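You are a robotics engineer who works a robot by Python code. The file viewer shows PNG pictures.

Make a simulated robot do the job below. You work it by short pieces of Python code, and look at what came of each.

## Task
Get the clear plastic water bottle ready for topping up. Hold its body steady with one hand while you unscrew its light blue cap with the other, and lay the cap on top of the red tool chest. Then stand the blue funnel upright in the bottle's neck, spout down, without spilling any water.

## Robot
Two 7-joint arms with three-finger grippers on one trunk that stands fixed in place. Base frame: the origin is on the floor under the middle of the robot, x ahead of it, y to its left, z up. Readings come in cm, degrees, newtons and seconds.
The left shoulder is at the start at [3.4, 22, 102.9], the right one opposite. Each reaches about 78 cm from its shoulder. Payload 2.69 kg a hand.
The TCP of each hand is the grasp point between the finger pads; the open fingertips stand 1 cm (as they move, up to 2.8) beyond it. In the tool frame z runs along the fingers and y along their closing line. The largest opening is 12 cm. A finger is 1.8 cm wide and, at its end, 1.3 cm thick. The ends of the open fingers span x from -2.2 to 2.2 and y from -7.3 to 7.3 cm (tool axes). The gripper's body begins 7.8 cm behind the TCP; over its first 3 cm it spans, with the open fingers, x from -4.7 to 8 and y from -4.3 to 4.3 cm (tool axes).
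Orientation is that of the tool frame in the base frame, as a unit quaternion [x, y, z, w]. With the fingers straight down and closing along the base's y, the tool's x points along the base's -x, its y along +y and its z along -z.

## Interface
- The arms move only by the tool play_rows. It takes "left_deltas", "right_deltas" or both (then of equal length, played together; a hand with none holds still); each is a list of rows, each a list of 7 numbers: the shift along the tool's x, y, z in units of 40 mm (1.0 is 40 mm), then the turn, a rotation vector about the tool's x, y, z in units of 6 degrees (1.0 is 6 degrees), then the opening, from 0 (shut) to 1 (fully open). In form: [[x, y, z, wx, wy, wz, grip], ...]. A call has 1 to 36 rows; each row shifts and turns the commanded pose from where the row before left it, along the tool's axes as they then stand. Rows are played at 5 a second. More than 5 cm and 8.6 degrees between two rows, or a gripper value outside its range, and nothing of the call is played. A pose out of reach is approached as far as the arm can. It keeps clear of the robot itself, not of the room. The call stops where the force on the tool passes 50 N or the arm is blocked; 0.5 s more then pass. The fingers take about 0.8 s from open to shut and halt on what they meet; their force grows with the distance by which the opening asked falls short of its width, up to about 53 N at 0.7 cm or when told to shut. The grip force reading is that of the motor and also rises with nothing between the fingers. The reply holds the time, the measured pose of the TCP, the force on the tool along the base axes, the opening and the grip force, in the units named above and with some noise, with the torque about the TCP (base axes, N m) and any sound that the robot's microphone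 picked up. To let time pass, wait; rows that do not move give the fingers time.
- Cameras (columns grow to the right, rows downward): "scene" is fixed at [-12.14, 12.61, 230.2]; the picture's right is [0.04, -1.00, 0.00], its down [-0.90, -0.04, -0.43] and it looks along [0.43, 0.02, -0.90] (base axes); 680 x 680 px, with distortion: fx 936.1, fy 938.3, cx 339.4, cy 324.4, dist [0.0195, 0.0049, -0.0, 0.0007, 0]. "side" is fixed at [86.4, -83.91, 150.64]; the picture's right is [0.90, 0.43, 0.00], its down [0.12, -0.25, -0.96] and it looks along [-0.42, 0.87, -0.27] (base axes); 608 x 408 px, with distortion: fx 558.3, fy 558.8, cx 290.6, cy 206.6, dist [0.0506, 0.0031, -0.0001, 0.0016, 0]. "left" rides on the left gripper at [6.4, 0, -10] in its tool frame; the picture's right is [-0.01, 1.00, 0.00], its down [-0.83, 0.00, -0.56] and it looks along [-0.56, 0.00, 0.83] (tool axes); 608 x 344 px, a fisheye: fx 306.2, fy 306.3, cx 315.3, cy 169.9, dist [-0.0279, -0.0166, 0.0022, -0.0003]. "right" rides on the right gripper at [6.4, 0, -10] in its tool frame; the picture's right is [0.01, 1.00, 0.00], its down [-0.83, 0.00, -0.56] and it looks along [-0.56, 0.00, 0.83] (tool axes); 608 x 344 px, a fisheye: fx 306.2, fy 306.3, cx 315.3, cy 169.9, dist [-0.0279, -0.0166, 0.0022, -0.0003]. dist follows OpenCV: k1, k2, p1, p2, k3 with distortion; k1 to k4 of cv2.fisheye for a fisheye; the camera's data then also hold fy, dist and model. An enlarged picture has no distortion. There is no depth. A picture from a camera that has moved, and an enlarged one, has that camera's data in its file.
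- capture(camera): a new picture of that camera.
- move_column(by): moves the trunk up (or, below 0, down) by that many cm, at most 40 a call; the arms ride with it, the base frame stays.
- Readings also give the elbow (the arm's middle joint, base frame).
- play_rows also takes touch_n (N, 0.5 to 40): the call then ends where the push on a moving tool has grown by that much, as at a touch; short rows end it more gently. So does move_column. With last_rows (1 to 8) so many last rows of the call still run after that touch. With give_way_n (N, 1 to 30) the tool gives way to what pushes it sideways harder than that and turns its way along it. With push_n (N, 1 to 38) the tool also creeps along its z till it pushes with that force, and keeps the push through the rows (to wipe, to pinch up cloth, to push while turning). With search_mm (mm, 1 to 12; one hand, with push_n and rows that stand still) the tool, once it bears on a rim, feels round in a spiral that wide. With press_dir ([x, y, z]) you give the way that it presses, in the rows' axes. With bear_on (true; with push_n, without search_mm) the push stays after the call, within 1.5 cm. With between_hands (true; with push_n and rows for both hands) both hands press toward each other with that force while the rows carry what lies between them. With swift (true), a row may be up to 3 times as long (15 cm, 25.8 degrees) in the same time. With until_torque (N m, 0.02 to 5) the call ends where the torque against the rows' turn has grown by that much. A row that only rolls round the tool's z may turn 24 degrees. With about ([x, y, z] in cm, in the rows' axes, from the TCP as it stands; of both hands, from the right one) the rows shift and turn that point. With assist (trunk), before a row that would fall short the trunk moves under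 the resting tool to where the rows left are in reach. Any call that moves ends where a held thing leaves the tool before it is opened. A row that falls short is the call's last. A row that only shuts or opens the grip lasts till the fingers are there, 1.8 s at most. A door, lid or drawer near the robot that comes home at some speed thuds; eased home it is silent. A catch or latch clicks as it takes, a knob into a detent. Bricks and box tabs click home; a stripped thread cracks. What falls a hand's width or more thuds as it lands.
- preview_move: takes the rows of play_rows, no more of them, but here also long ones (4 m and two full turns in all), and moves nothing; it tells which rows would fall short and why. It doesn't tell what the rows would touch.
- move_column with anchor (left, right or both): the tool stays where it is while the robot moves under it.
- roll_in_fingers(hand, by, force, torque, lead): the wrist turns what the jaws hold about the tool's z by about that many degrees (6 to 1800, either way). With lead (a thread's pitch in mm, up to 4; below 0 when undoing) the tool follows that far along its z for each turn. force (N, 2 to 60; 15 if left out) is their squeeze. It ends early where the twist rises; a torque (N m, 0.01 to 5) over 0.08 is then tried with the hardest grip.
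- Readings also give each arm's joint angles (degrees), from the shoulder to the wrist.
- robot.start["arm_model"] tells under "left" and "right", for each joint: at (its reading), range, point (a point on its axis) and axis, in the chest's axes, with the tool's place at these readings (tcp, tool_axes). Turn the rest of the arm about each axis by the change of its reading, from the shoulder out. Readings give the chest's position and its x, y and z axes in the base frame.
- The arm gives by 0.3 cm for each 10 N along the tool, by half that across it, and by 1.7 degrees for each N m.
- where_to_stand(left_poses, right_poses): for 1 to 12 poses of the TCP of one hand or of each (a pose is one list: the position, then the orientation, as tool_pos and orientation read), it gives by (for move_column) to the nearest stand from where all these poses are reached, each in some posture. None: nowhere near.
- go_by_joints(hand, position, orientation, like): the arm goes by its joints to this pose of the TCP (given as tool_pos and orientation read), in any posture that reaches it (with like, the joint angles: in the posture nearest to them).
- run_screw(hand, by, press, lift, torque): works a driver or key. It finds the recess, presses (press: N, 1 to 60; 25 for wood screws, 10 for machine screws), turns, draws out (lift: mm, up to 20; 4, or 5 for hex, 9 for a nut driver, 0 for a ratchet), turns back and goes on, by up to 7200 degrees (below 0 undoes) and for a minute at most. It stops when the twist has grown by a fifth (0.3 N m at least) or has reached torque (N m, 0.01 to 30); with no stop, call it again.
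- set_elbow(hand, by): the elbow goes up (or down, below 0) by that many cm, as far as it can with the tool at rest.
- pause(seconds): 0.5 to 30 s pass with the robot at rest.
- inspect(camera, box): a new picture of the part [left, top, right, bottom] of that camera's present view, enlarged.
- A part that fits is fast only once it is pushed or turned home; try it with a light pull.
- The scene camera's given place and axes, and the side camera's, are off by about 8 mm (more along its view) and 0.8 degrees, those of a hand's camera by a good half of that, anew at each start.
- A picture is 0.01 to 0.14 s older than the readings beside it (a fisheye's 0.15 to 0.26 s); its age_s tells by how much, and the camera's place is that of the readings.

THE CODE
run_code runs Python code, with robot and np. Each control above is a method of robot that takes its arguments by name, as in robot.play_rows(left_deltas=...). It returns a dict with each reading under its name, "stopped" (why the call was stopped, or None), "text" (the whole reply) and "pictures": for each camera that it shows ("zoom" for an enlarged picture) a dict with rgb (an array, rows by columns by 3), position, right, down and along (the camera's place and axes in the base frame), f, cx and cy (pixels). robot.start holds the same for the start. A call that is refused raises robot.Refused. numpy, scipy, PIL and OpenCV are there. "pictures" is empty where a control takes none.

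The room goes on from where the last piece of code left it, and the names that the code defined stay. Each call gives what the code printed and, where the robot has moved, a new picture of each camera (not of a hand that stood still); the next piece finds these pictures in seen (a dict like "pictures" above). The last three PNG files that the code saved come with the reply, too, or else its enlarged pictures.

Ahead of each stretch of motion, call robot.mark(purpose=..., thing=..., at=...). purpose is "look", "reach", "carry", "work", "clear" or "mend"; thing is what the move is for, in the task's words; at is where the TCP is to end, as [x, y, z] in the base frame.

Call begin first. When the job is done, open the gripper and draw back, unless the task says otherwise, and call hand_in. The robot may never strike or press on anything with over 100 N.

Request:
begin()

```text
The code runs in /workdir/runs/start0.
time: 0.0
left_tool_pos: [32.87, 22.03, 113.83]
left_orientation: [-0.001, 1.0, 0.0, 0.001]
left_force: [-0.5, -0.4, -0.2]
left_wrist_torque: [-0.03, 0.0, -0.04]
left_finger_gap: 12.0
left_finger_force: 0.1
left_joint angles: [169.6, 40.4, 70.7, 88.1, -44.8, -113.3, 49.4]
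left_elbow: [15.81, 38.88, 123.36]
right_tool_pos: [34.52, -22.07, 113.8]
right_orientation: [0.001, 1.0, -0.001, 0.001]
right_force: [-0.2, 0.9, 0.8]
right_wrist_torque: [0.0, -0.02, -0.03]
right_finger_gap: 12.01
right_finger_force: 0.0
right_joint angles: [169.6, 38.3, 67.7, 84.7, -45.1, -112.2, 46.0]
right_elbow: [16.29, -37.92, 123.46]
trunk travel left (down, up): [-39.3, 4.4]
chest position: [1.46, -0.02, 103.48]
chest axes: [[0.9471, 0.0, -0.3209], [0.0, 1.0, 0.0], [0.3209, 0.0, 0.9471]]
at 0 s; pictures: scene, right, left, side
```

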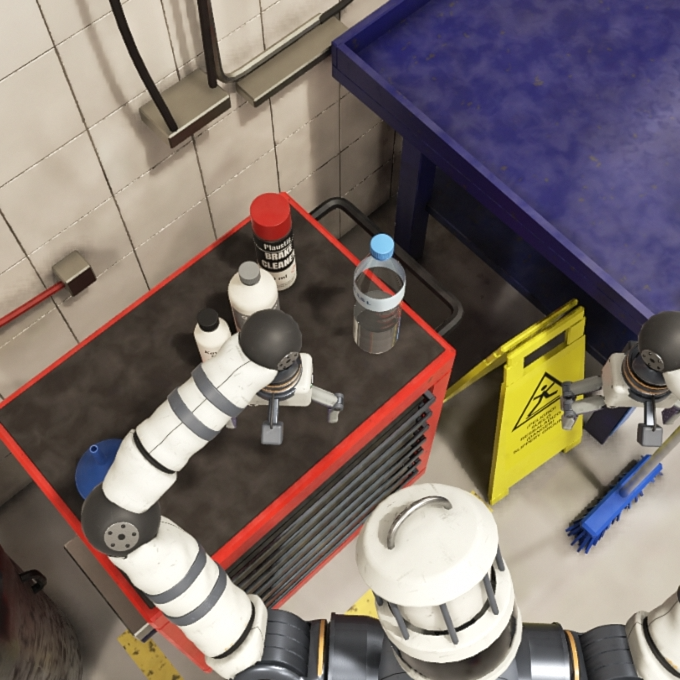

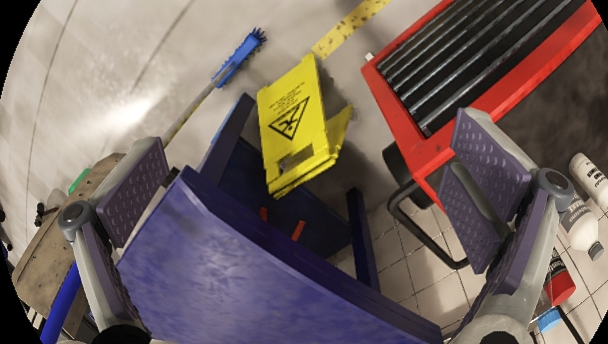

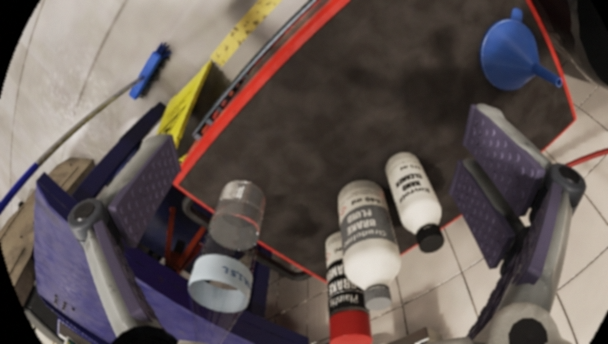

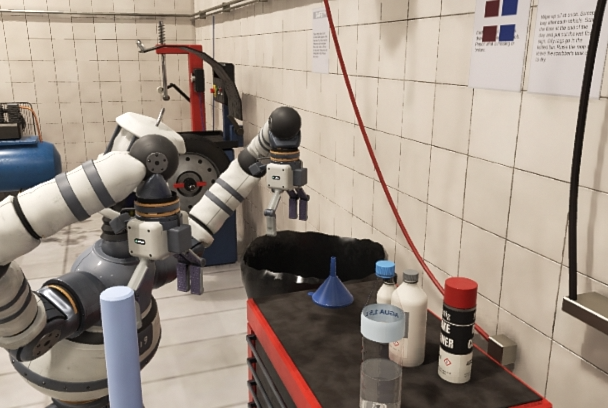

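```python
import cv2, json
from PIL import Image
s=robot.start
print(s.keys())
print(json.dumps(s['arm_model'],default=lambda x: np.asarray(x).tolist()))
for k,v in s['pictures'].items():
    print(k,{a:b for a,b in v.items() if a!='rgb'})
r1=robot.inspect(camera='side',box=[290,235,490,408])
r2=robot.inspect(camera='scene',box=[310,215,460,365])
r3=robot.inspect(camera='scene',box=[50,410,170,530])
for r in (r1,r2,r3):
    print(r['text'])
    print({a:(b if a!='rgb' else b.shape) for a,b in r['pictures']['zoom'].items()})
```

```text
dict_keys(['stopped', 'text', 'time', 'left_tool_pos', 'left_orientation', 'left_force', 'left_wrist_torque', 'left_finger_gap', 'left_finger_force', 'left_joint angles', 'left_elbow', 'right_tool_pos', 'right_orientation', 'right_force', 'right_wrist_torque', 'right_finger_gap', 'right_finger_force', 'right_joint angles', 'right_elbow', 'trunk travel left (down, up)', 'chest position', 'chest axes', 'pictures', 'arm_model'])
{"left": {"at": [169.6, 40.42, 70.74, 88.06, -44.78, -113.33, 49.39], "range": [[-66.0, 170.0], [-23.0, 147.0], [-147.0, 147.0], [2.0, 144.0], [-164.0, 164.0], [-115.0, 115.0], [-172.0, 172.0]], "point": [[2.0, 15.42, 0.0], [2.0, 22.02, 0.0], [3.2, 27.69, 6.54], [7.24, 38.87, 23.34], [11.36, 34.78, 30.29], [19.39, 22.05, 40.66], [21.16, 22.05, 35.46]], "axis": [[0.0, -1.0, 0.0], [-0.9836, 0.0, 0.1806], [-0.1375, -0.6484, -0.7488], [0.8899, 0.2511, -0.3808], [-0.4393, 0.6964, -0.5675], [-0.7181, -0.6518, -0.2439], [-0.3216, 0.0, 0.9469]], "slides": [false, false, false, false, false, false, false], "tcp": [26.48, 22.05, 19.79], "tool_axes": [[-0.9469, -0.0012, -0.3216], [-0.0011, 1.0, -0.0004], [0.3216, 0.0, -0.9469]]}, "right": {"at": [169.6, 38.3, 67.7, 84.7, -45.13, -112.17, 46.04], "range": [[-66.0, 170.0], [-23.0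, 147.0], [-147.0, 147.0], [2.0, 144.0], [-164.0, 164.0], [-115.0, 115.0], [-172.0, 172.0]], "point": [[2.0, -15.42, 0.0], [2.0, -22.02, 0.0], [3.24, -27.44, 6.74], [7.48, -38.01, 23.88], [11.95, -34.22, 30.78], [20.87, -22.06, 41.1], [22.64, -22.05, 35.89]], "axis": [[0.0, -1.0, 0.0], [0.9836, 0.0, -0.1806], [0.1417, -0.6198, 0.7719], [-0.8675, 0.2978, 0.3984], [0.4879, 0.6657, 0.5646], [0.6809, -0.695, 0.2311], [0.3218, 0.0003, -0.9468]], "slides": [false, false, false, false, false, false, false], "tcp": [27.96, -22.05, 20.23], "tool_axes": [[-0.9468, 0.0011, -0.3218], [0.001, 1.0, 0.0007], [0.3218, 0.0003, -0.9468]]}}
scene {'position': array([-12.14,  12.61, 230.2 ]), 'right': array([ 0.0415, -0.9991,  0.    ]), 'down': array([-0.9013, -0.0375, -0.4316]), 'along': array([ 0.4312,  0.0179, -0.9021]), 'f': 936.1, 'cx': 339.4, 'cy': 324.4, 'fy': 938.3, 'dist': array([ 0.0195,  0.0049, -0.    ,  0.0007,  0.    ]), 'model': 'radial', 'age_s': 0.102}
right {'position': array([ 27.99, -22.11, 123.56]), 'right': array([-3.3e-03,  1.0e+00,  5.0e-04]), 'down': array([0.831 , 0.0025, 0.5562]), 'along': array([ 0.5562,  0.0023, -0.831 ]), 'f': 306.2, 'cx': 315.3, 'cy': 169.9, 'fy': 306.3, 'dist': array([-0.0279, -0.0166,  0.0022, -0.0003]), 'model': 'fisheye', 'age_s': 0.22}
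left {'position': array([ 26.4 ,  22.19, 123.84]), 'right': array([3.e-03, 1.e+00, 8.e-04]), 'down': array([ 0.8305, -0.0029,  0.5571]), 'along': array([ 0.5571, -0.0011, -0.8305]), 'f': 306.2, 'cx': 315.3, 'cy': 169.9, 'fy': 306.3, 'dist': array([-0.0279, -0.0166,  0.0022, -0.0003]), 'model': 'fisheye', 'age_s': 0.202}
side {'position': array([ 86.4 , -83.91, 150.64]), 'right': array([0.9005, 0.4348, 0.    ]), 'down': array([ 0.1187, -0.2459, -0.962 ]), 'along': array([-0.4183,  0.8663, -0.2731]), 'f': 558.3, 'cx': 290.6, 'cy': 206.6, 'fy': 558.8, 'dist': array([ 0.0506,  0.0031, -0.0001,  0.0016,  0.    ]), 'model': 'radial', 'age_s': 0.075}
2.38 times; it has an f, cx and cy of its own
{'position': array([ 86.4 , -83.91, 150.64]), 'right': array([0.9005, 0.4348, 0.    ]), 'down': array([ 0.1187, -0.2459, -0.962 ]), 'along': array([-0.4183,  0.8663, -0.2731]), 'f': 1331.1, 'cx': 69.0, 'cy': -67.2, 'age_s': 0.075, 'rgb': (410, 608, 3)}
4.54 times; it has an f, cx and cy of its own
{'position': array([-12.14,  12.61, 230.2 ]), 'right': array([ 0.0415, -0.9991,  0.    ]), 'down': array([-0.9013, -0.0375, -0.4316]), 'along': array([ 0.4312,  0.0179, -0.9021]), 'f': 4245.8, 'cx': 133.3, 'cy': 495.5, 'age_s': 0.102, 'rgb': (680, 680, 3)}
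5.68 times; it has an f, cx and cy of its own
{'position': array([-12.14,  12.61, 230.2 ]), 'right': array([ 0.0415, -0.9991,  0.    ]), 'down': array([-0.9013, -0.0375, -0.4316]), 'along': array([ 0.4312,  0.0179, -0.9021]), 'f': 5315.3, 'cx': 1640.8, 'cy': -483.6, 'age_s': 0.102, 'rgb': (680, 680, 3)}
at 0 s; pictures: 002_zoom.png, 003_zoom.png, 004_zoom.png
```

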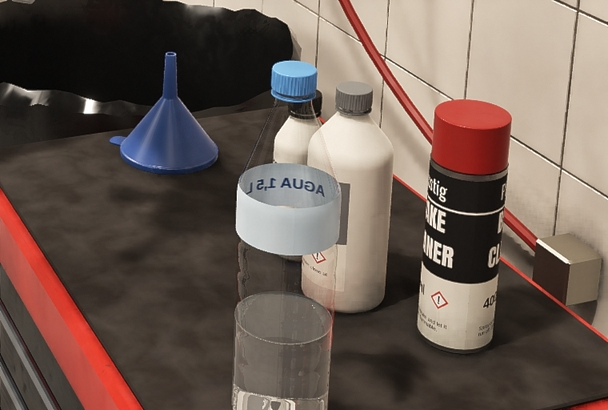

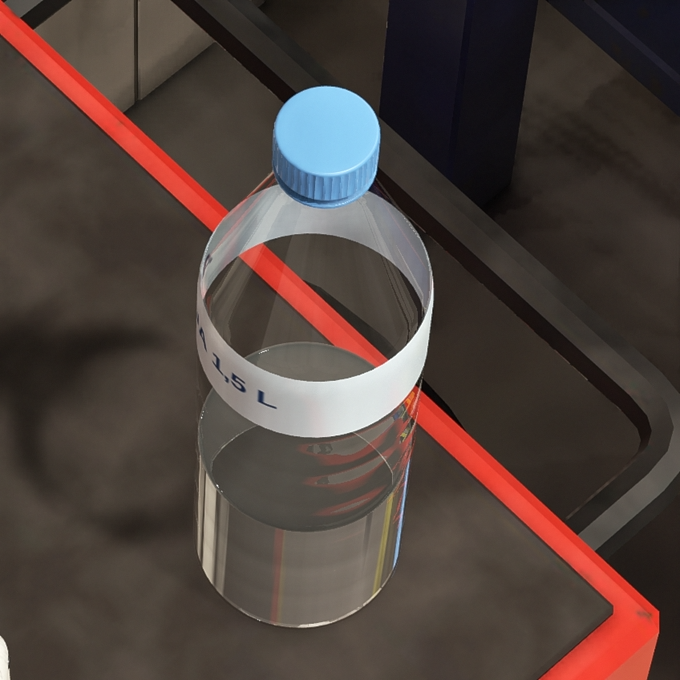

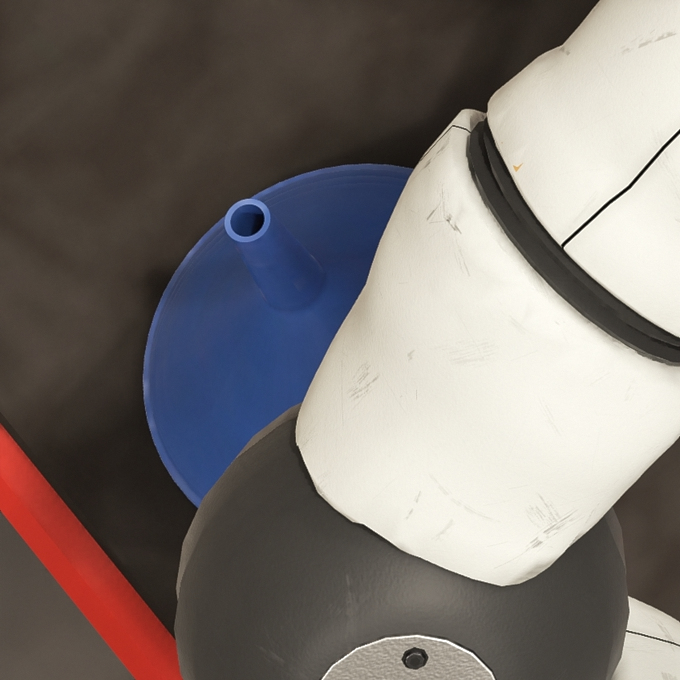

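```python
from scipy.spatial.transform import Rotation as Rot
np.set_printoptions(precision=2,suppress=True)
def camR(p): return np.stack([p['right'],p['down'],p['along']],1)
def Kof(p): return np.array([[p['f'],0,p['cx']],[0,p.get('fy',p['f']),p['cy']],[0,0,1.]])
def ray(p,u,v):
    pts=np.array([[[u,v]]],float)
    m=p.get('model')
    if m=='fisheye': n=cv2.fisheye.undistortPoints(pts,Kof(p),np.array(p['dist'],float))[0,0]
    elif m=='radial': n=cv2.undistortPoints(pts,Kof(p),np.array(p['dist'],float))[0,0]
    else: n=np.array([(u-p['cx'])/p['f'],(v-p['cy'])/p.get('fy',p['f'])])
    d=camR(p)@np.array([n[0],n[1],1]); return np.array(p['position'],float),d/np.linalg.norm(d)
def proj(p,X):
    X=np.atleast_2d(np.array(X,float)); c=(X-p['position'])@camR(p)
    m=p.get('model')
    if m=='fisheye':
        r=np.hypot(c[:,0],c[:,1]); th=np.arctan2(r,c[:,2]); k=p['dist']
        td=th*(1+k[0]*th**2+k[1]*th**4+k[2]*th**6+k[3]*th**8)
        return np.stack([p['f']*td*c[:,0]/r+p['cx'],p['fy']*td*c[:,1]/r+p['cy']],1)
    if m=='radial': return cv2.projectPoints(c,np.zeros(3),np.zeros(3),Kof(p),np.array(p['dist'],float))[0][:,0]
    return np.stack([p['f']*c[:,0]/c[:,2]+p['cx'],p.get('fy',p['f'])*c[:,1]/c[:,2]+p['cy']],1)
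def tri(*rays):
    A=np.zeros((3,3));b=np.zeros(3)
    for o,d in rays:
        M=np.eye(3)-np.outer(d,d);A+=M;b+=M@o
    X=np.linalg.solve(A,b)
    return X,[round(float(np.linalg.norm(np.cross(X-o,d))),2) for o,d in rays]
def atz(r,z):
    o,d=r; return o+d*(z-o[2])/d[2]
P0=s['pictures']
Z1,Z2,Z3=[r['pictures']['zoom'] for r in (r1,r2,r3)]
print('cap top',tri(ray(Z1,294,68),ray(Z2,327,131)))
print('spout tip',tri(ray(Z1,170.5,54),ray(Z3,247,220),ray(P0['left'],558,82)))
print('spout tip',tri(ray(Z1,170.5,54),ray(Z3,247,220)))
r4=robot.inspect(camera='side',box=[295,248,375,315])
r5=robot.inspect(camera='left',box=[460,0,590,110])
r6=robot.inspect(camera='left',box=[160,165,310,344])
Z4,Z5,Z6=[r['pictures']['zoom'] for r in (r4,r5,r6)]
```

```text
cap top (array([ 59.16,   9.79, 111.82]), [1.35, 1.35])
spout tip (array([32.31, 52.76, 93.99]), [1.23, 1.88, 0.74])
spout tip (array([32.14, 52.65, 93.59]), [1.54, 1.54])
at 0 s; pictures: 005_zoom.png, 006_zoom.png, 007_zoom.png
```

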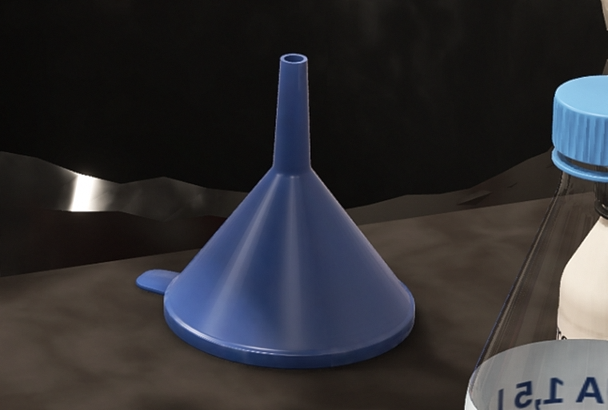

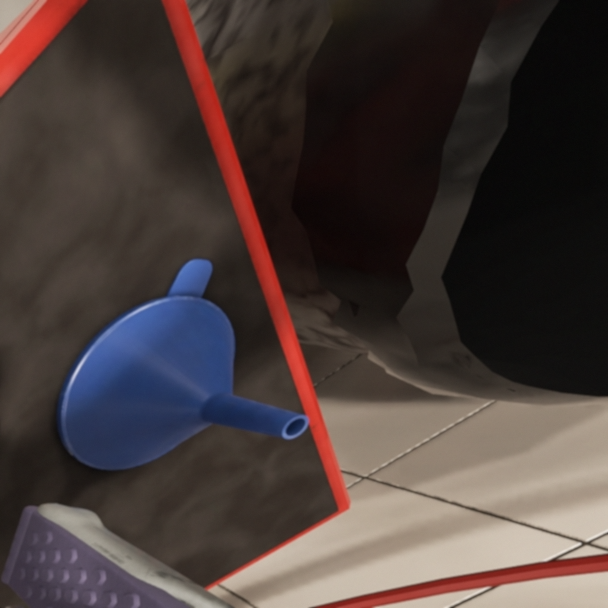

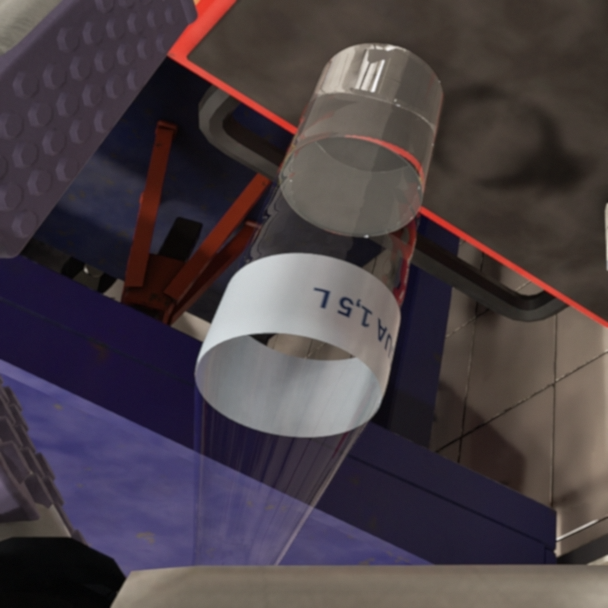

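```python
Z7=robot.inspect(camera='side',box=[110,130,330,310])['pictures']['zoom']
Z8=robot.inspect(camera='right',box=[480,140,608,344])['pictures']['zoom']
Z9=robot.inspect(camera='scene',box=[180,180,360,450])['pictures']['zoom']
```

```text
at 0 s; pictures: 008_zoom.png, 009_zoom.png, 010_zoom.png
```

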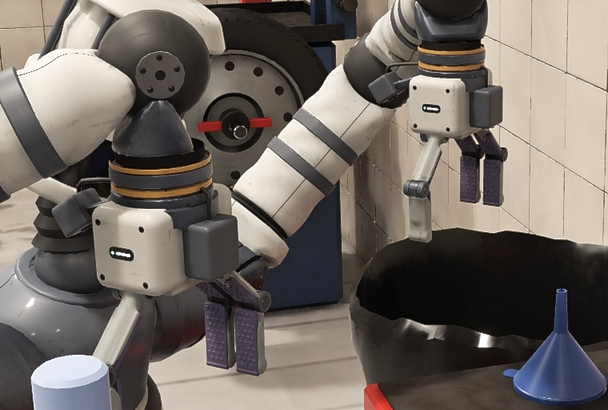

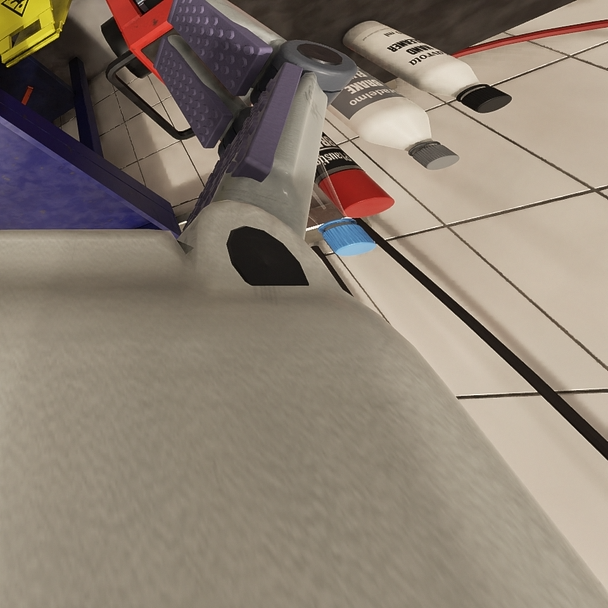

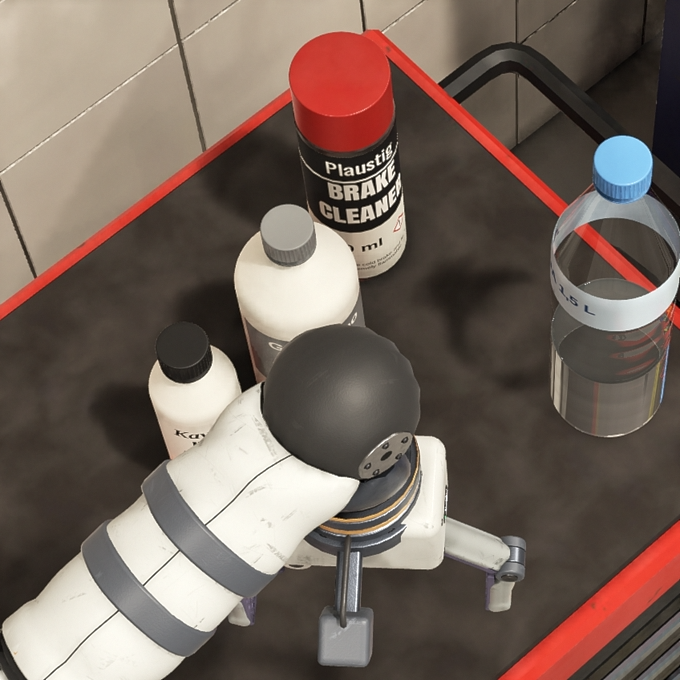

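```python
Z10=robot.inspect(camera='scene',box=[540,310,680,460])['pictures']['zoom']
Z11=robot.inspect(camera='right',box=[340,30,500,280])['pictures']['zoom']
Z12=robot.inspect(camera='side',box=[230,230,608,408])['pictures']['zoom']
```

```text
at 0 s; pictures: 011_zoom.png, 012_zoom.png, 013_zoom.png
```

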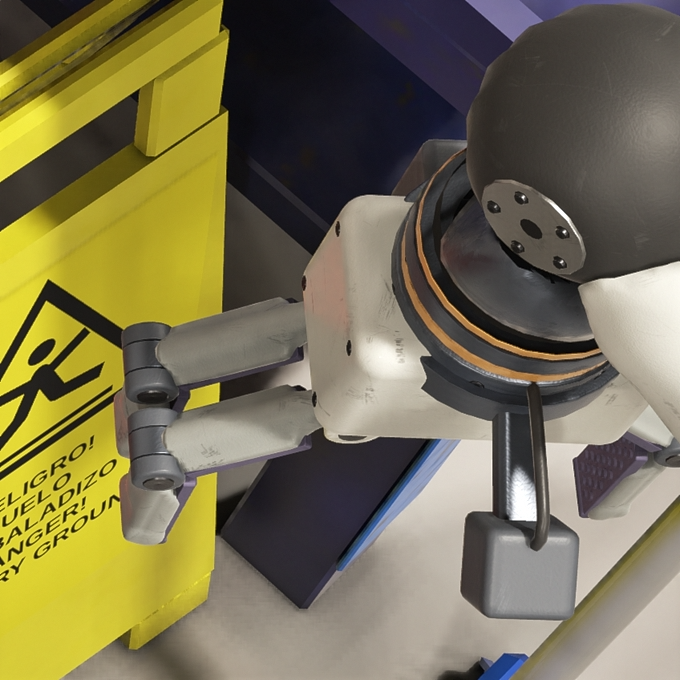

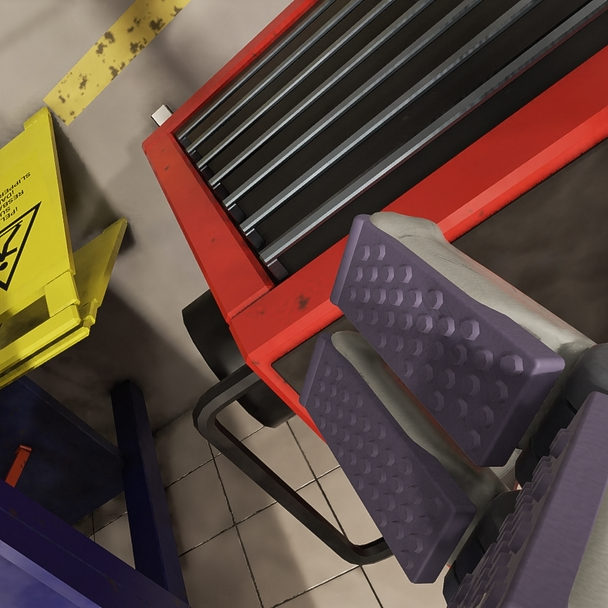

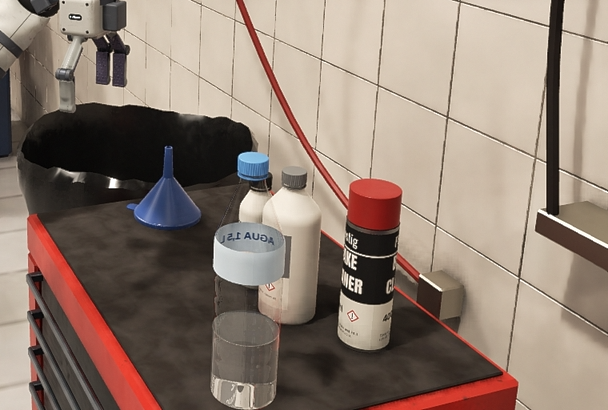

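```python
from scipy.optimize import least_squares
def pose(r,h): return np.array(r[h+'_tool_pos'],float),Rot.from_quat(r[h+'_orientation']).as_matrix()
pl,Rl=pose(s,'left');pr,Rr=pose(s,'right')
Cp=np.array(s['chest position']);CR=np.array(s['chest axes']).T
wl=Cp+CR@np.array(s['arm_model']['left']['point'][5]); wr=Cp+CR@np.array(s['arm_model']['right']['point'][5])
print(wl,wr)
print(proj(Z7,[wr,pr+Rr@[1.3,6,1],pr+Rr@[-1.3,6,1],pl+Rl@[1.3,6,1],pl+Rl@[-1.3,6,1],pl+Rl@[0,-6.6,1]]))
print(proj(Z10,[wr,pr+Rr@[2.2,6,1],pr+Rr@[0.9,-6,1],pr+Rr@[-0.9,-6,1]]),proj(Z9,[wl,pl+Rl@[0.9,-6,1]]))
obs=[('cap','side',Z1,294,68,1.5),('cap','scene',Z2,327,131,2),('cap','right',Z8,354,247,2),
('tip','side',Z4,293.5,58.5,1.5),('tip','scene',Z3,247,220,2),('tip','left',Z5,295,427,1.5),
('gray','side',Z1,354,88,1.5),('gray','scene',Z9,287,227,1.5),('gray','right',Z8,440,162,2),
('black','scene',Z9,182,345,1.5),('black','right',Z8,493,103,2),('black','left',P0['left'],431.5,242,1.5),
('red','side',Z1,473,113,2),('red','scene',Z9,340,74,2),('red','right',Z8,370,206,3),
('FR','scene',Z2,659,614,4),('FR','left',Z6,168,54,3),('FR','right',Z11,246,360,3),
('mFR','scene',Z2,613,610,3),('mFR','left',Z6,187,59,2),('mFR','right',Z11,271,365,2),
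('BR','scene',Z9,376,30,3),('BR','side',Z12,518,381,2)]
known=[(wr,'side',Z7,154,66,4),(pr+Rr@[1.3,6,1],'side',Z7,217,367,3),(pr+Rr@[-1.3,6,1],'side',Z7,247,374,3),
(pl+Rl@[1.3,6,1],'side',Z7,467,202,2),(pl+Rl@[-1.3,6,1],'side',Z7,491,205,2),(pl+Rl@[0,-6.6,1],'side',Z7,420,240,2),
(wl,'scene',Z9,341,402,5),(pr+Rr@[2.2,6,1],'scene',Z10,165,542,8),(pr+Rr@[0.9,-6,1],'scene',Z10,581,516,8),(pr+Rr@[-0.9,-6,1],'scene',Z10,574,457,8),(pl+Rl@[0.9,-6,1],'scene',Z9,486,609,4)]
cams=['scene','side','left','right']
def corr(p,c):
    q=dict(p);dR=Rot.from_rotvec(np.radians(c[3:])).as_matrix()
    q['position']=np.array(p['position'])+c[:3]
    for k in('right','down','along'): q[k]=dR@p[k]
    return q
names=sorted({o[0] for o in obs})
X0=np.array([tri(*[ray(o[2],o[3],o[4]) for o in obs if o[0]==n])[0] for n in names])
def res(x):
    C={c:x[6*i:6*i+6] for i,c in enumerate(cams)};X=x[24:].reshape(-1,3);r=[]
    for c in cams:
        k=1 if c in('scene','side') else .55
        r+=list(C[c][:3]/(.6*k))+list(C[c][3:]/(.55*k))
    for n,c,p,u,v,sg in obs: r+=list((proj(corr(p,C[c]),X[names.index(n)])[0]-[u,v])/sg)
    for Xk,c,p,u,v,sg in known: r+=list((proj(corr(p,C[c]),Xk)[0]-[u,v])/sg)
    return np.array(r)
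sol=least_squares(res,np.r_[np.zeros(24),X0.ravel()])
CC={c:sol.x[6*i:6*i+6] for i,c in enumerate(cams)};print(CC)
PT=dict(zip(names,sol.x[24:].reshape(-1,3)));print(PT);print(sol.fun)
```

```text
[ 32.87  22.03 135.77] [ 34.41 -22.08 135.71]
[[144.48  61.83]
 [207.96 361.45]
 [237.86 368.02]
 [457.23 197.19]
 [480.28 200.36]
 [410.62 234.28]]
[[600.78  70.32]
 [154.72 464.27]
 [562.94 439.01]
 [556.67 381.67]] [[344.98 359.87]
 [485.24 567.15]]
{'scene': array([ 0.51, -0.15, -0.27,  0.14, -0.82,  0.06]), 'side': array([-0.01,  0.18, -0.19,  0.2 ,  0.29,  0.44]), 'left': array([ 0.23, -0.17, -0.42, -0.08, -0.03, -0.07]), 'right': array([ 0.05,  0.27, -0.  ,  0.08, -0.04,  0.04])}
{'BR': array([89.28, 27.53, 82.05]), 'FR': array([57.72, -4.56, 81.51]), 'black': array([53.18, 36.03, 99.94]), 'cap': array([ 59.58,   9.5 , 113.12]), 'gray': array([ 59.53,  29.7 , 104.01]), 'mFR': array([57.32, -2.73, 82.63]), 'red': array([ 70.43,  27.28, 104.56]), 'tip': array([32.69, 51.61, 95.49])}
[ 0.85 -0.25 -0.45  0.26 -1.5   0.12 -0.02  0.3  -0.31  0.37  0.53  0.81
  0.7  -0.52 -1.28 -0.27 -0.1  -0.22  0.15  0.81 -0.    0.26 -0.14  0.14
  0.14 -0.07  0.07  0.04  0.1  -0.14 -0.14 -0.27 -0.27 -0.14 -0.44 -0.2
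  0.44  0.14  0.23  0.13  0.54 -0.25 -0.02  0.54 -0.44  0.13  0.42  1.04
 -0.21 -0.11 -0.18 -0.03 -0.63  0.31  0.05 -0.02  0.02 -0.29  0.06  0.35
  0.58 -0.23  0.28 -0.23  0.48 -0.08 -0.09 -0.28 -0.27  0.17 -0.05  0.19
  0.11 -0.02  0.07 -0.16  0.07  0.4  -0.39  0.48  0.2  -0.07  0.91 -0.08
 -0.1  -0.26 -0.76 -0.17 -0.71 -0.02  0.25 -0.06]
at 0 s; pictures: none, as the robot has not moved
```

```python
def cz(p,c): return corr(p,CC[c])
z1,z4,z7,z12=[cz(p,'side') for p in (Z1,Z4,Z7,Z12)]
z2,z3,z9=[cz(p,'scene') for p in (Z2,Z3,Z9)]
z5,z6=[cz(p,'left') for p in (Z5,Z6)]
def circ(c,r,n=720,ax=None):
    t=np.linspace(0,2*np.pi,n)
    if ax is None: a,b=np.array([1,0,0.]),np.array([0,1,0.])
    else:
        ax=np.array(ax,float);ax/=np.linalg.norm(ax);a=np.cross(ax,[0.3,0.9,0.1]);a/=np.linalg.norm(a);b=np.cross(ax,a)
    return np.array(c)+r*(np.outer(np.cos(t),a)+np.outer(np.sin(t),b))
def fitcirc(ob,x0):
    def f(x):
        r=[]
        for p,pts in ob:
            q=proj(p,circ(x[:3],x[3],3000))
            for pt in pts: r.append(np.min(np.linalg.norm(q-pt,axis=1)))
        return np.array(r)
    so=least_squares(f,x0,diff_step=1e-4);return so.x,np.round(so.fun,1)
print('label top',fitcirc([(z1,[(237,185),(288,163),(342,187),(290,208)]),(z2,[(201,290),(310,381),(434,280),(420,228),(225,217)]),(z6,[(196,372),(280,333),(300,436),(385,390)])],[59.5,9.5,103,4.4]))
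print('label bottom',fitcirc([(z1,[(290,254),(236,230),(340,232)]),(z2,[(312,437),(315,233)]),(z6,[(305,253),(300,358)])],[59.5,9.5,99,4.4]))
print('water',fitcirc([(z1,[(234,318),(283,293),(333,320),(285,348)]),(z2,[(305,342),(305,531),(198,440)]),(z6,[(355,236),(280,180),(424,195),(350,136)])],[59.5,9.5,91,4.4]))
print('base',fitcirc([(z12,[(243,410),(212,397),(275,397)]),(z2,[(300,627),(200,560),(396,570),(300,422)]),(z6,[(380,44),(441,85),(325,70),(370,171)])],[59.5,9.5,82.5,4.4]))
print('funnel rim',fitcirc([(z4,[(164,318),(290,369),(414,322),(200,348),(380,352)]),(z5,[(57,420),(110,470),(180,296),(234,335),(100,335)]),(z3,[(143,385),(360,164),(180,270),(185,490)])],[32.6,51.6,82.5,4.8]))
print('cap top',fitcirc([(z1,[(272,68),(316,69),(294,61),(294,75)]),(z2,[(274,131),(380,131),(327,86),(327,176)])],[59.5,9.5,113,1.7]))
for nm,uv in [('tipL',(280,59)),('tipR',(307,59)),('baseL',(273,168)),('baseR',(311,168)),('rimtopL',(164,299)),('rimtopR',(414,303)),('rimbotL',(164,316)),('rimbotR',(414,320))]:
    o,d=ray(z4,*uv);n=PT['tip']-o;n[2]=0;print(nm,o+d*((PT['tip']-o)@n)/(d@n))
print('tab',tri(ray(z4,141,275),ray(z5,200,260)))
for nm,uv in [('capL',(272,68)),('capR',(316,69)),('capbL',(272,90)),('capbR',(316,91)),('ringL',(271,95))]:
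    o,d=ray(z1,*uv);n=PT['cap']-o;n[2]=0;print(nm,o+d*((PT['cap']-o)@n)/(d@n))
sc=cz(P0['scene'],'scene')
print('corners',[atz(ray(sc,*uv),82) for uv in [(455,352),(285,193),(0,415),(200,575)]],atz(ray(z12,28,216),82),atz(ray(z5,349,509),82))
Z13=robot.inspect(camera='side',box=[355,250,420,300])['pictures']['zoom']
```

```text
label top (array([ 59.68,   9.44, 103.34,   4.01]), array([1.8, 0.2, 0.2, 0.4, 0.1, 0.3, 1. , 1.5, 1.5, 0.1, 1.4, 0.7, 1.9]))
label bottom (array([59.61,  9.51, 99.5 ,  4.07]), array([0.2, 0.3, 0.5, 0.4, 0.4, 0.4, 0.4]))
water (array([59.73,  9.41, 91.49,  3.95]), array([1.2, 0.3, 0.5, 1.6, 1.2, 1.5, 1. , 0.5, 0.7, 0.2, 0.4]))
base (array([59.86,  9.39, 84.3 ,  4.38]), array([ 5.3,  5. ,  1.3,  4.1,  3.9,  4.9,  5.2,  6.8,  0.7,  4.6, 16. ]))
funnel rim (array([32.75, 51.57, 83.18,  5.84]), array([1. , 3.8, 1.8, 1. , 0.2, 1.2, 0.5, 0.1, 5.8, 2.7, 1.5, 0.4, 0.7,
       3.5]))
cap top (array([ 59.58,   9.5 , 113.13,   1.69]), array([0.2, 0.6, 1.1, 0.8, 0.4, 0.3, 0.1, 0.3]))
tipL [32.13 51.39 95.42]
tipR [33.26 51.83 95.45]
baseL [31.91 51.3  90.12]
baseR [33.52 51.94 90.18]
rimtopL [27.34 49.49 83.47]
rimtopR [38.01 53.72 83.66]
rimbotL [27.34 49.49 82.62]
rimbotR [38.03 53.73 82.81]
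tab (array([24.96, 52.11, 83.13]), [0.01, 0.01])
capL [ 57.97   9.03 112.99]
capR [ 61.16   9.95 113.13]
capbL [ 58.03   9.05 111.18]
capbR [ 61.24   9.97 111.33]
ringL [ 57.97   9.03 110.76]
corners [array([57.21, -4.42, 82.  ]), array([88.99, 27.36, 82.  ]), array([42.38, 72.16, 82.  ]), array([17.42, 35.69, 82.  ])] [10.12 42.54 82.  ] [42.43 74.84 82.  ]
at 0 s; pictures: 014_zoom.png
```

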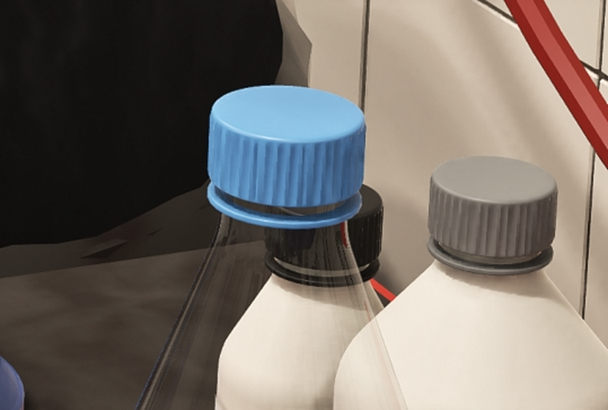

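```python
def frame(z,y=None,x=None):
    z=np.array(z,float);z/=np.linalg.norm(z)
    if y is not None:
        y=np.array(y,float);y=y-z*(y@z);y/=np.linalg.norm(y);x=np.cross(y,z)
    else:
        x=np.array(x,float);x=x-z*(x@z);x/=np.linalg.norm(x);y=np.cross(z,x)
    return np.stack([x,y,z],1)
def Q(R): return [float(v) for v in Rot.from_matrix(R).as_quat()]
def PQ(p,R): return [float(v) for v in p]+Q(R)
def dirv(az,el): 
    a,e=np.radians([az,el]);return np.array([np.cos(a)*np.cos(e),np.sin(a)*np.cos(e),np.sin(e)])
B=np.array([59.63,9.48])
Rdown=frame([0,0,-1],y=[0,1,0])
for z in (112.5,114,117):
    print(z,robot.where_to_stand(left_poses=[PQ([*B,z],Rdown)])['text'])
for dx in (3,4.5,6,8,10,12):
    print(dx,robot.where_to_stand(left_poses=[PQ([B[0]-dx,B[1],114],Rdown)])['text'])
for az in (30,45,60,90):
    print(az,robot.where_to_stand(right_poses=[PQ([*B,95],frame(dirv(az,0),x=[0,0,1]))])['text'])
```

```text
112.5 by: None
114 by: None
117 by: None
3 by: None
4.5 by: None
6 by: None
8 by: None
10 by: None
12 by: None
30 by: 0.0
45 by: 0.0
60 by: -10.0
90 by: None
at 0 s; pictures: scene, side
```

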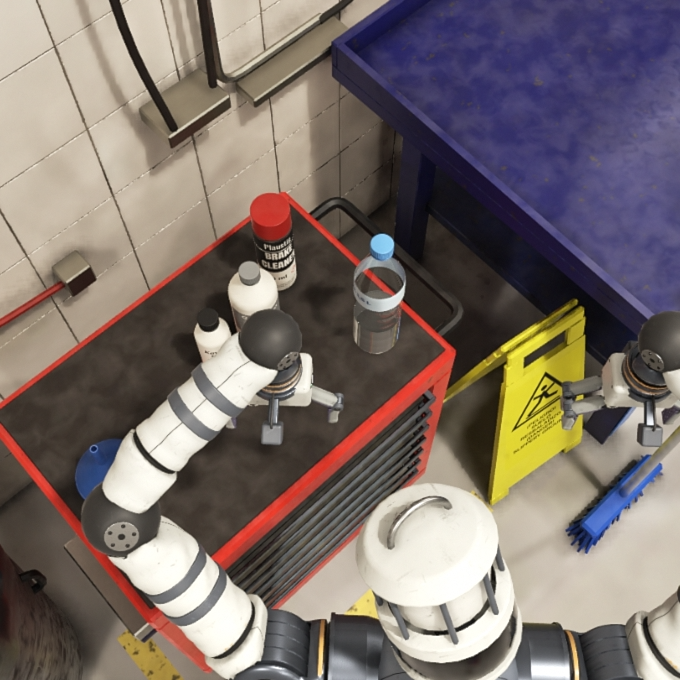

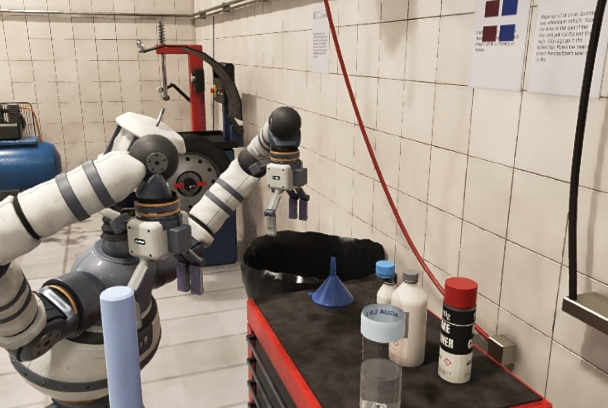

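```python
AM=s['arm_model']
def fk(h,q,Cp=Cp,CR=CR):
    m=AM[h];R=np.eye(3);t=np.zeros(3);pts=[]
    for i in range(7):
        p=np.array(m['point'][i]);a=np.array(m['axis'][i]);a=a/np.linalg.norm(a)
        pts.append(R@p+t)
        Ri=Rot.from_rotvec(a*np.radians(q[i]-m['at'][i])).as_matrix()
        t=R@(p-Ri@p)+t;R=R@Ri
    return Cp+CR@(R@np.array(m['tcp'])+t),CR@R@np.array(m['tool_axes']).T,[Cp+CR@p for p in pts]
print(fk('left',s['left_joint angles'])[:2])
def ik(h,p,R,q0,w=0.002):
    rg=np.array(AM[h]['range'])
    def f(q):
        a,b,_=fk(h,q);return np.r_[a-p,30*Rot.from_matrix(b@R.T).as_rotvec(),w*(q-q0)]
    so=least_squares(f,np.clip(q0,rg[:,0]+.01,rg[:,1]-.01),bounds=(rg[:,0],rg[:,1]))
    return so.x,np.linalg.norm(so.fun[:6])
ql0=np.array(s['left_joint angles']);qr0=np.array(s['right_joint angles'])
def rows_from(p0,R0,poses):
    rows=[]
    for p,R,g in poses:
        rows.append([float(v) for v in np.r_[R0.T@(np.array(p)-p0)/4,np.degrees(Rot.from_matrix(R0.T@R).as_rotvec())/6,g]])
        p0,R0=np.array(p,float),R
    return rows
for p in [(42,21.5,114),(42,21.5,117),(40,14,115),(40,14,118),(38,10,115),(38,10,118),(38,5,110),(40,3,107),(40,3,111)]:
    q,e=ik('left',np.array(p),Rdown,ql0)
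    print(p,q,round(e,2),robot.preview_move(left_deltas=rows_from(pl,Rl,[(p,Rdown,1)]))['text'])
```

```text
(array([ 32.9 ,  22.03, 113.7 ]), array([[-1., -0.,  0.],
       [-0.,  1.,  0.],
       [-0.,  0., -1.]]))
(42, 21.5, 114) [ 159.89   27.32   68.4    61.9   -51.79 -114.55   34.29] 0.0 every row is in reach
(42, 21.5, 117) [ 166.36   19.49   52.97   51.23  -41.22 -115.     24.64] 0.0 every row is in reach
(40, 14, 115) [ 161.15   19.56   71.23   62.8   -46.04 -112.97   44.09] 0.0 every row is in reach
(40, 14, 118) [ 166.85   12.8    58.99   51.98  -37.33 -115.     35.17] 0.0 every row is in reach
(38, 10, 115) [ 162.51   16.27   72.77   65.65  -42.5  -110.88   50.4 ] 0.0 every row is in reach
(38, 10, 118) [ 165.87   11.29   67.51   55.36  -38.5  -115.     44.41] 0.0 every row is in reach
(38, 5, 110) [ 159.28   12.83   72.78   73.02  -42.12 -101.34   57.39] 0.0 every row is in reach
(40, 3, 107) [155.17   9.4   71.87  71.01 -44.29 -97.83  57.28] 0.0 every row is in reach
(40, 3, 111) [ 157.16    6.05   72.79   60.95  -42.82 -104.81   53.71] 0.0 every row is in reach
at 0 s; pictures: scene, side
```

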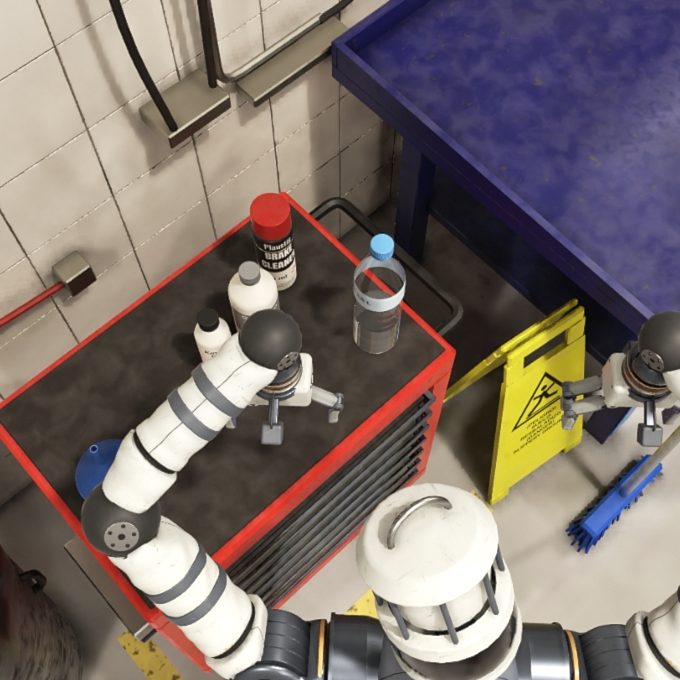

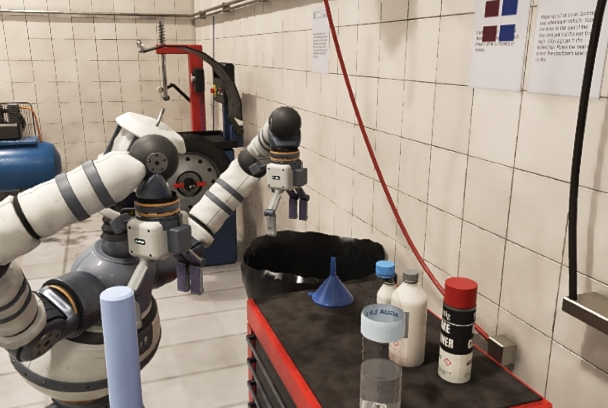

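```python
from scipy.spatial.transform import Slerp
from math import comb
def ease(t,a=0.25):
    # trapezoid speed profile
    t=np.clip(t,0,1);v=1/(1-a)
    return np.where(t<a,v*t*t/(2*a),np.where(t>1-a,1-v*(1-t)**2/(2*a),v*(t-a/2)))
def bez(P,u):
    P=np.array(P,float);n=len(P)-1
    return sum(comb(n,i)*u**i*(1-u)**(n-i)*P[i] for i in range(n+1))
def slerp(R0,R1,u): return R0@Rot.from_rotvec(Rot.from_matrix(R0.T@R1).as_rotvec()*u).as_matrix()
def Rz(d): return Rot.from_euler('z',d,degrees=True).as_matrix()
def Rax(a,d): a=np.array(a,float);return Rot.from_rotvec(a/np.linalg.norm(a)*np.radians(d)).as_matrix()
def path(P,R0,R1,n,g0,g1=None,roll=0,a=0.25):
    g1=g0 if g1 is None else g1;out=[]
    for i in range(1,n+1):
        u=float(ease(i/n,a));out.append((bez(P,u),slerp(R0,R1,u)@Rz(roll*u),g0+(g1-g0)*u))
    return out
def chk(rows):
    r=np.array(rows);return len(r),round(4*np.linalg.norm(r[:,:3],axis=1).max(),2),round(6*np.linalg.norm(r[:,3:6],axis=1).max(),2)
def sim(h,poses,q,every=5):
    for i,(p,R,g) in enumerate(poses):
        q,e=ik(h,p,R,q)
        if i%every==every-1 or i==len(poses)-1: print(i,p,q.round(0),round(e,2),'elbow',fk(h,q)[2][3].round(0))
    return q
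AZ=42
Rg=frame(dirv(AZ,0),x=[0,0,-1]);G=np.array([*B,97.5])
pre=G-11*dirv(AZ,0)
pa=path([pr,pr+[4,3,-7],pre-9*dirv(AZ,0),pre],pr_R:=Rr,Rg,18,1)
rowsA=rows_from(pr,Rr,pa);print(chk(rowsA))
q=sim('right',pa,qr0)
T=Rax(np.cross([0,0,1],dirv(170,0)),12)
H=np.array([47,11.5,99.6]);Rh=T@Rz(10)@Rg
pb=path([pre,G],Rg,Rg,4,1)+path([G,H],Rg,Rh,5,1)
q=sim('right',pb,q,4)
print(robot.preview_move(right_deltas=rows_from(pr,Rr,pa+pb))['text'])
ax=T[:,2];capH=H+ax*15.62;print(capH)
Rc=T@Rdown
pc=path([pl,pl+[0,0,5],capH+ax*5],Rl,Rc,12,1,roll=205)
q=sim('left',pc,ql0,3)
pd=[(capH+ax*1.3,Rc@Rz(205-k*30),1) for k in range(12)]+[(capH+ax*6,Rc@Rz(205-330),1)]
q=sim('left',pd,q,3)
print(robot.preview_move(left_deltas=rows_from(pl,Rl,pc+pd))['text'])
sd=cz(P0['side'],'side')
print('blue table',[atz(ray(sc,*uv),88) for uv in [(335,45),(650,308)]])
print('drum',[atz(ray(sd,*uv),z) for uv in [(243,258),(385,250),(310,280)] for z in (80,88)])
```

```text
(18, np.float64(2.9), np.float64(7.21))
4 [ 37.23 -18.9  109.33] [169.  48.  70. 105. -55. -90.  48.] 0.0 elbow [ 15. -42. 121.]
9 [ 43.29  -8.91 101.67] [ 155.   51.   68.  132. -104.  -49.   73.] 0.0 elbow [ 18. -43. 117.]
14 [49.98  0.64 97.65] [  77.   37.  120.  125. -164.  -47.   55.] 0.0 elbow [ 25. -38.  91.]
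17 [51.46  2.12 97.5 ] [  64.   28.  132.  119. -164.  -38.   37.] 0.0 elbow [ 24. -34.  85.]
3 [59.63  9.48 97.5 ] [  75.   12.  127.   90. -163.  -29.   33.] 0.0 elbow [ 28. -26.  88.]
7 [48.35 11.28 99.38] [  63.   14.  130.  113. -164.  -34.   20.] 0.0 elbow [ 25. -27.  84.]
8 [47.  11.5 99.6] [  63.   14.  130.  115. -164.  -35.   18.] 0.0 elbow [ 25. -27.  83.]
every row is in reach
[ 43.8   12.06 114.88]
2 [ 33.15  21.76 115.38] [ 169.   39.   74.   85.  -46. -115.   15.] 0.0 elbow [ 16.  38. 124.]
5 [ 35.35  19.58 117.81] [ 168.   34.   77.   77.  -49. -115.  -55.] 0.0 elbow [ 17.  36. 125.]
8 [ 39.75  15.23 119.34] [ 162.   23.   83.   64.  -56. -115. -125.] 0.0 elbow [ 20.  31. 125.]
11 [ 42.78  12.24 119.77] [ 158.   15.   86.   53.  -62. -115. -162.] 0.0 elbow [ 22.  27. 125.]
2 [ 43.54  12.11 116.15] [ 160.   19.   77.   63.  -56. -106. -100.] 0.0 elbow [ 22.  29. 124.]
5 [ 43.54  12.11 116.15] [ 167.   17.   62.   63.  -44. -100.  -15.] 0.0 elbow [ 20.  28. 126.]
8 [ 43.54  12.11 116.15] [170.  15.  55.  63. -39. -97.  72.] 0.0 elbow [ 19.  27. 127.]
11 [ 43.54  12.11 116.15] [170.  15.  55.  63. -39. -97. 162.] 0.0 elbow [ 19.  27. 127.]
12 [ 42.57  12.28 120.75] [ 170.   10.   57.   49.  -39. -107.  158.] 0.0 elbow [ 19.  25. 128.]
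every row is in reach
blue table [array([120.32,  19.25,  88.  ]), array([ 64.04, -36.93,  88.  ])]
drum [array([-10.97,  75.31,  80.  ]), array([ 0.09, 57.25, 88.  ]), array([ 31.73, 105.16,  80.  ]), array([37.94, 83.71, 88.  ]), array([18.49, 67.67, 80.  ]), array([26.2 , 50.48, 88.  ])]
at 0 s; pictures: scene, side
```

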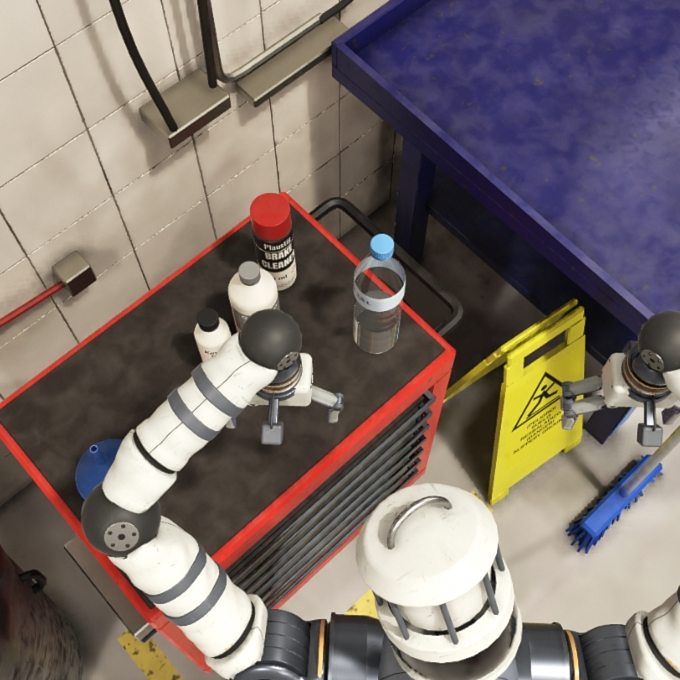

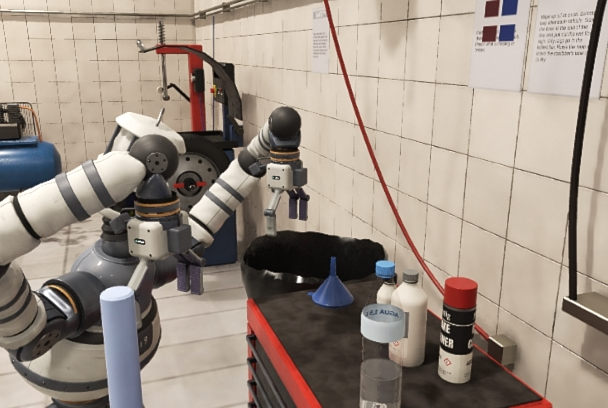

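```python
rng=np.random.default_rng(0)
def postures(h,p,R,n=40):
    rg=np.array(AM[h]['range']);out=[]
    for k in range(n):
        q,e=ik(h,np.array(p,float),R,rng.uniform(rg[:,0],rg[:,1]),w=1e-4)
        if e<0.05 and all(np.abs(q-o).max()>25 for o in out): out.append(q)
    out.sort(key=lambda q:(q[5]>0,fk(h,q)[2][3][2]))
    for q in out: print('  ',q.round(0),fk(h,q)[2][3].round(0))
F=np.array([32.7,51.6])
print('right grasp');postures('right',G,Rg)
for az in (0,25):
    print('pick',az);postures('left',[*F,92.6],frame(dirv(az,0),x=[0,0,1]))
print('insert');postures('left',[*B,115.5],frame(dirv(-25,0),x=[0,0,-1]))
print('cap lay');postures('left',[33,35,85.5],Rdown)
```

```text
right grasp
   [  75.   12.  127.   90. -164.  -29.   34.] [ 28. -26.  88.]
   [106.  20.  84.  90. 164. -29. 105.] [ 32. -29. 101.]
   [132.   8.  45.  90. 152. -42. 155.] [ 31. -24. 113.]
   [ 146.  -14.   18.   90.  155.  -54. -172.] [ 27. -14. 118.]
   [  70.    7.  135.   90.   21.   32. -160.] [ 27. -24.  86.]
   [  86.   18.  111.   90.    4.   27. -119.] [ 30. -28.  93.]
   [112.  19.  76.  90. -20.  31. -64.] [ 32. -29. 104.]
   [138.   1.  36.  90. -28.  46. -14.] [ 30. -21. 115.]
pick 0
   [  16.   15. -107.  122.  -97.  -74.  138.] [ 3. 32. 75.]
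   [  57.    9.  -89.  122. -120. -115.  124.] [21. 30. 81.]
   [ -20.   29. -116.  122.  -77.  -36.  135.] [-11.  38.  83.]
   [117. 134.  66. 122.  37. -15.  37.] [-15.  45.  99.]
   [ 92. 128.  74. 122.  72. -31.   9.] [-12.  47. 107.]
   [ 64. 125.  85. 122.  85. -49.   3.] [ -7.  48. 113.]
   [ 36. 125.  98. 122.  93. -66.   3.] [ -1.  47. 117.]
   [170.  45. -65. 122. 109. -98.   9.] [ 13.  45. 119.]
   [  2. 131. 112. 122. 104. -89.   7.] [  9.  46. 119.]
   [  12.   16. -108.  122.   85.   70.  -42.] [ 1. 33. 76.]
   [ -31.   33. -118.  122.  115.   25.  -52.] [-13.  40.  87.]
   [137. 141.  63. 122. 143.  15. -75.] [-15.  42.  92.]
   [ 151.   39.  -63.  122.  -62.  113. -164.] [ 20.  42. 116.]
pick 25
   [  63.   -9.  -89.  140. -138.  -96.  117.] [24. 20. 82.]
   [ -22.   26. -128.  140. -164.  -30. -147.] [-12.  37.  83.]
   [ -41.   39. -127.  140.  164.  -30. -104.] [-14.  42.  91.]
   [  96.   -3.  -69.  140. -157. -115.   87.] [32. 23. 95.]
   [123. 133.  57. 140. 147. -37. -79.] [-14.  45.  97.]
   [ -66.   51. -120.  140.  142.  -41.  -69.] [-13.  46. 100.]
   [ 86. 123.  75. 140. 134. -54. -50.] [ -9.  48. 107.]
   [ 48. 121.  98. 140. 132. -69. -34.] [ -3.  48. 114.]
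   [ 143.   25.  -52.  140.  157. -115.   23.] [ 25.  36. 116.]
   [ -6. 135. 125. 140. 139. -96.  -7.] [ 13.  44. 120.]
   [  -8.   16. -125.  140.   35.   39.    4.] [-7. 32. 78.]
   [ 60.  -9. -91. 140.  42.  94. -60.] [23. 20. 81.]
   [ 90.  -5. -72. 140.  27. 112. -87.] [31. 22. 93.]
   [114. 129.  60. 140. -38.  41. 111.] [-13.  46. 100.]
   [ 68. 121.  86. 140. -48.  61. 138.] [ -6.  48. 111.]
   [ 41. 122. 102. 140. -48.  72. 149.] [ -1.  48. 115.]
   [ 143.   25.  -52.  140.  -23.  115. -157.] [ 25.  36. 116.]
insert
   [ -66.  136.  -72.  105. -147.  -43.   60.] [ 26.  40. 106.]
   [ 138.   44.   78.  105. -155.  -34.   85.] [ 24.  40. 113.]
   [ -29.  140. -121.  105. -164.  -30.  106.] [ 22.  39. 118.]
   [  93.   32.  139.  105.   34.   55. -144.] [29. 36. 98.]
   [ 128.   45.   89.  105.   29.   37. -105.] [ 25.  41. 110.]
   [-45. 135. -99. 105.  27.  35. -98.] [ 24.  41. 112.]
   [150.  41.  60. 105.  17.  30. -75.] [ 22.  39. 118.]
   [170.  24.  30. 105. -11.  29. -24.] [ 19.  33. 125.]
cap lay
   [  68.   74.  147.  121.  -91. -110.   41.] [12. 50. 98.]
   [  96.   79.  114.  121.  -86. -101.   41.] [ 11.  50. 102.]
   [-66. 100. -86. 121. -84. -98.  41.] [ 11.  50. 104.]
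   [125.  80.  83. 121. -84. -96.  41.] [ 11.  50. 105.]
   [ -41.  100. -113.  121.  -82.  -93.   40.] [ 11.  50. 106.]
   [ -12.  106. -147.  121.  -78.  -84.   39.] [ 10.  50. 110.]
   [170.  73.  30. 121. -77. -83.  38.] [ 10.  49. 110.]
   [152. -23. -52. 121.  61. -58. -76.] [ 25.  13. 120.]
   [170.  -2. -30. 121.  26. -38. -47.] [ 20.  22. 127.]
   [  68.   74.  147.  121.   89.  110. -139.] [12. 50. 98.]
   [ -66.  100.  -86.  121.   96.   98. -139.] [ 11.  50. 104.]
   [ 128.   80.   79.  121.   97.   95. -140.] [ 11.  50. 105.]
   [ 170.   73.   30.  121.  103.   82. -142.] [ 10.  49. 110.]
   [ 170.   -2.  -30.  121. -154.   38.  133.] [ 20.  22. 127.]
at 0 s; pictures: none, as the robot has not moved
```

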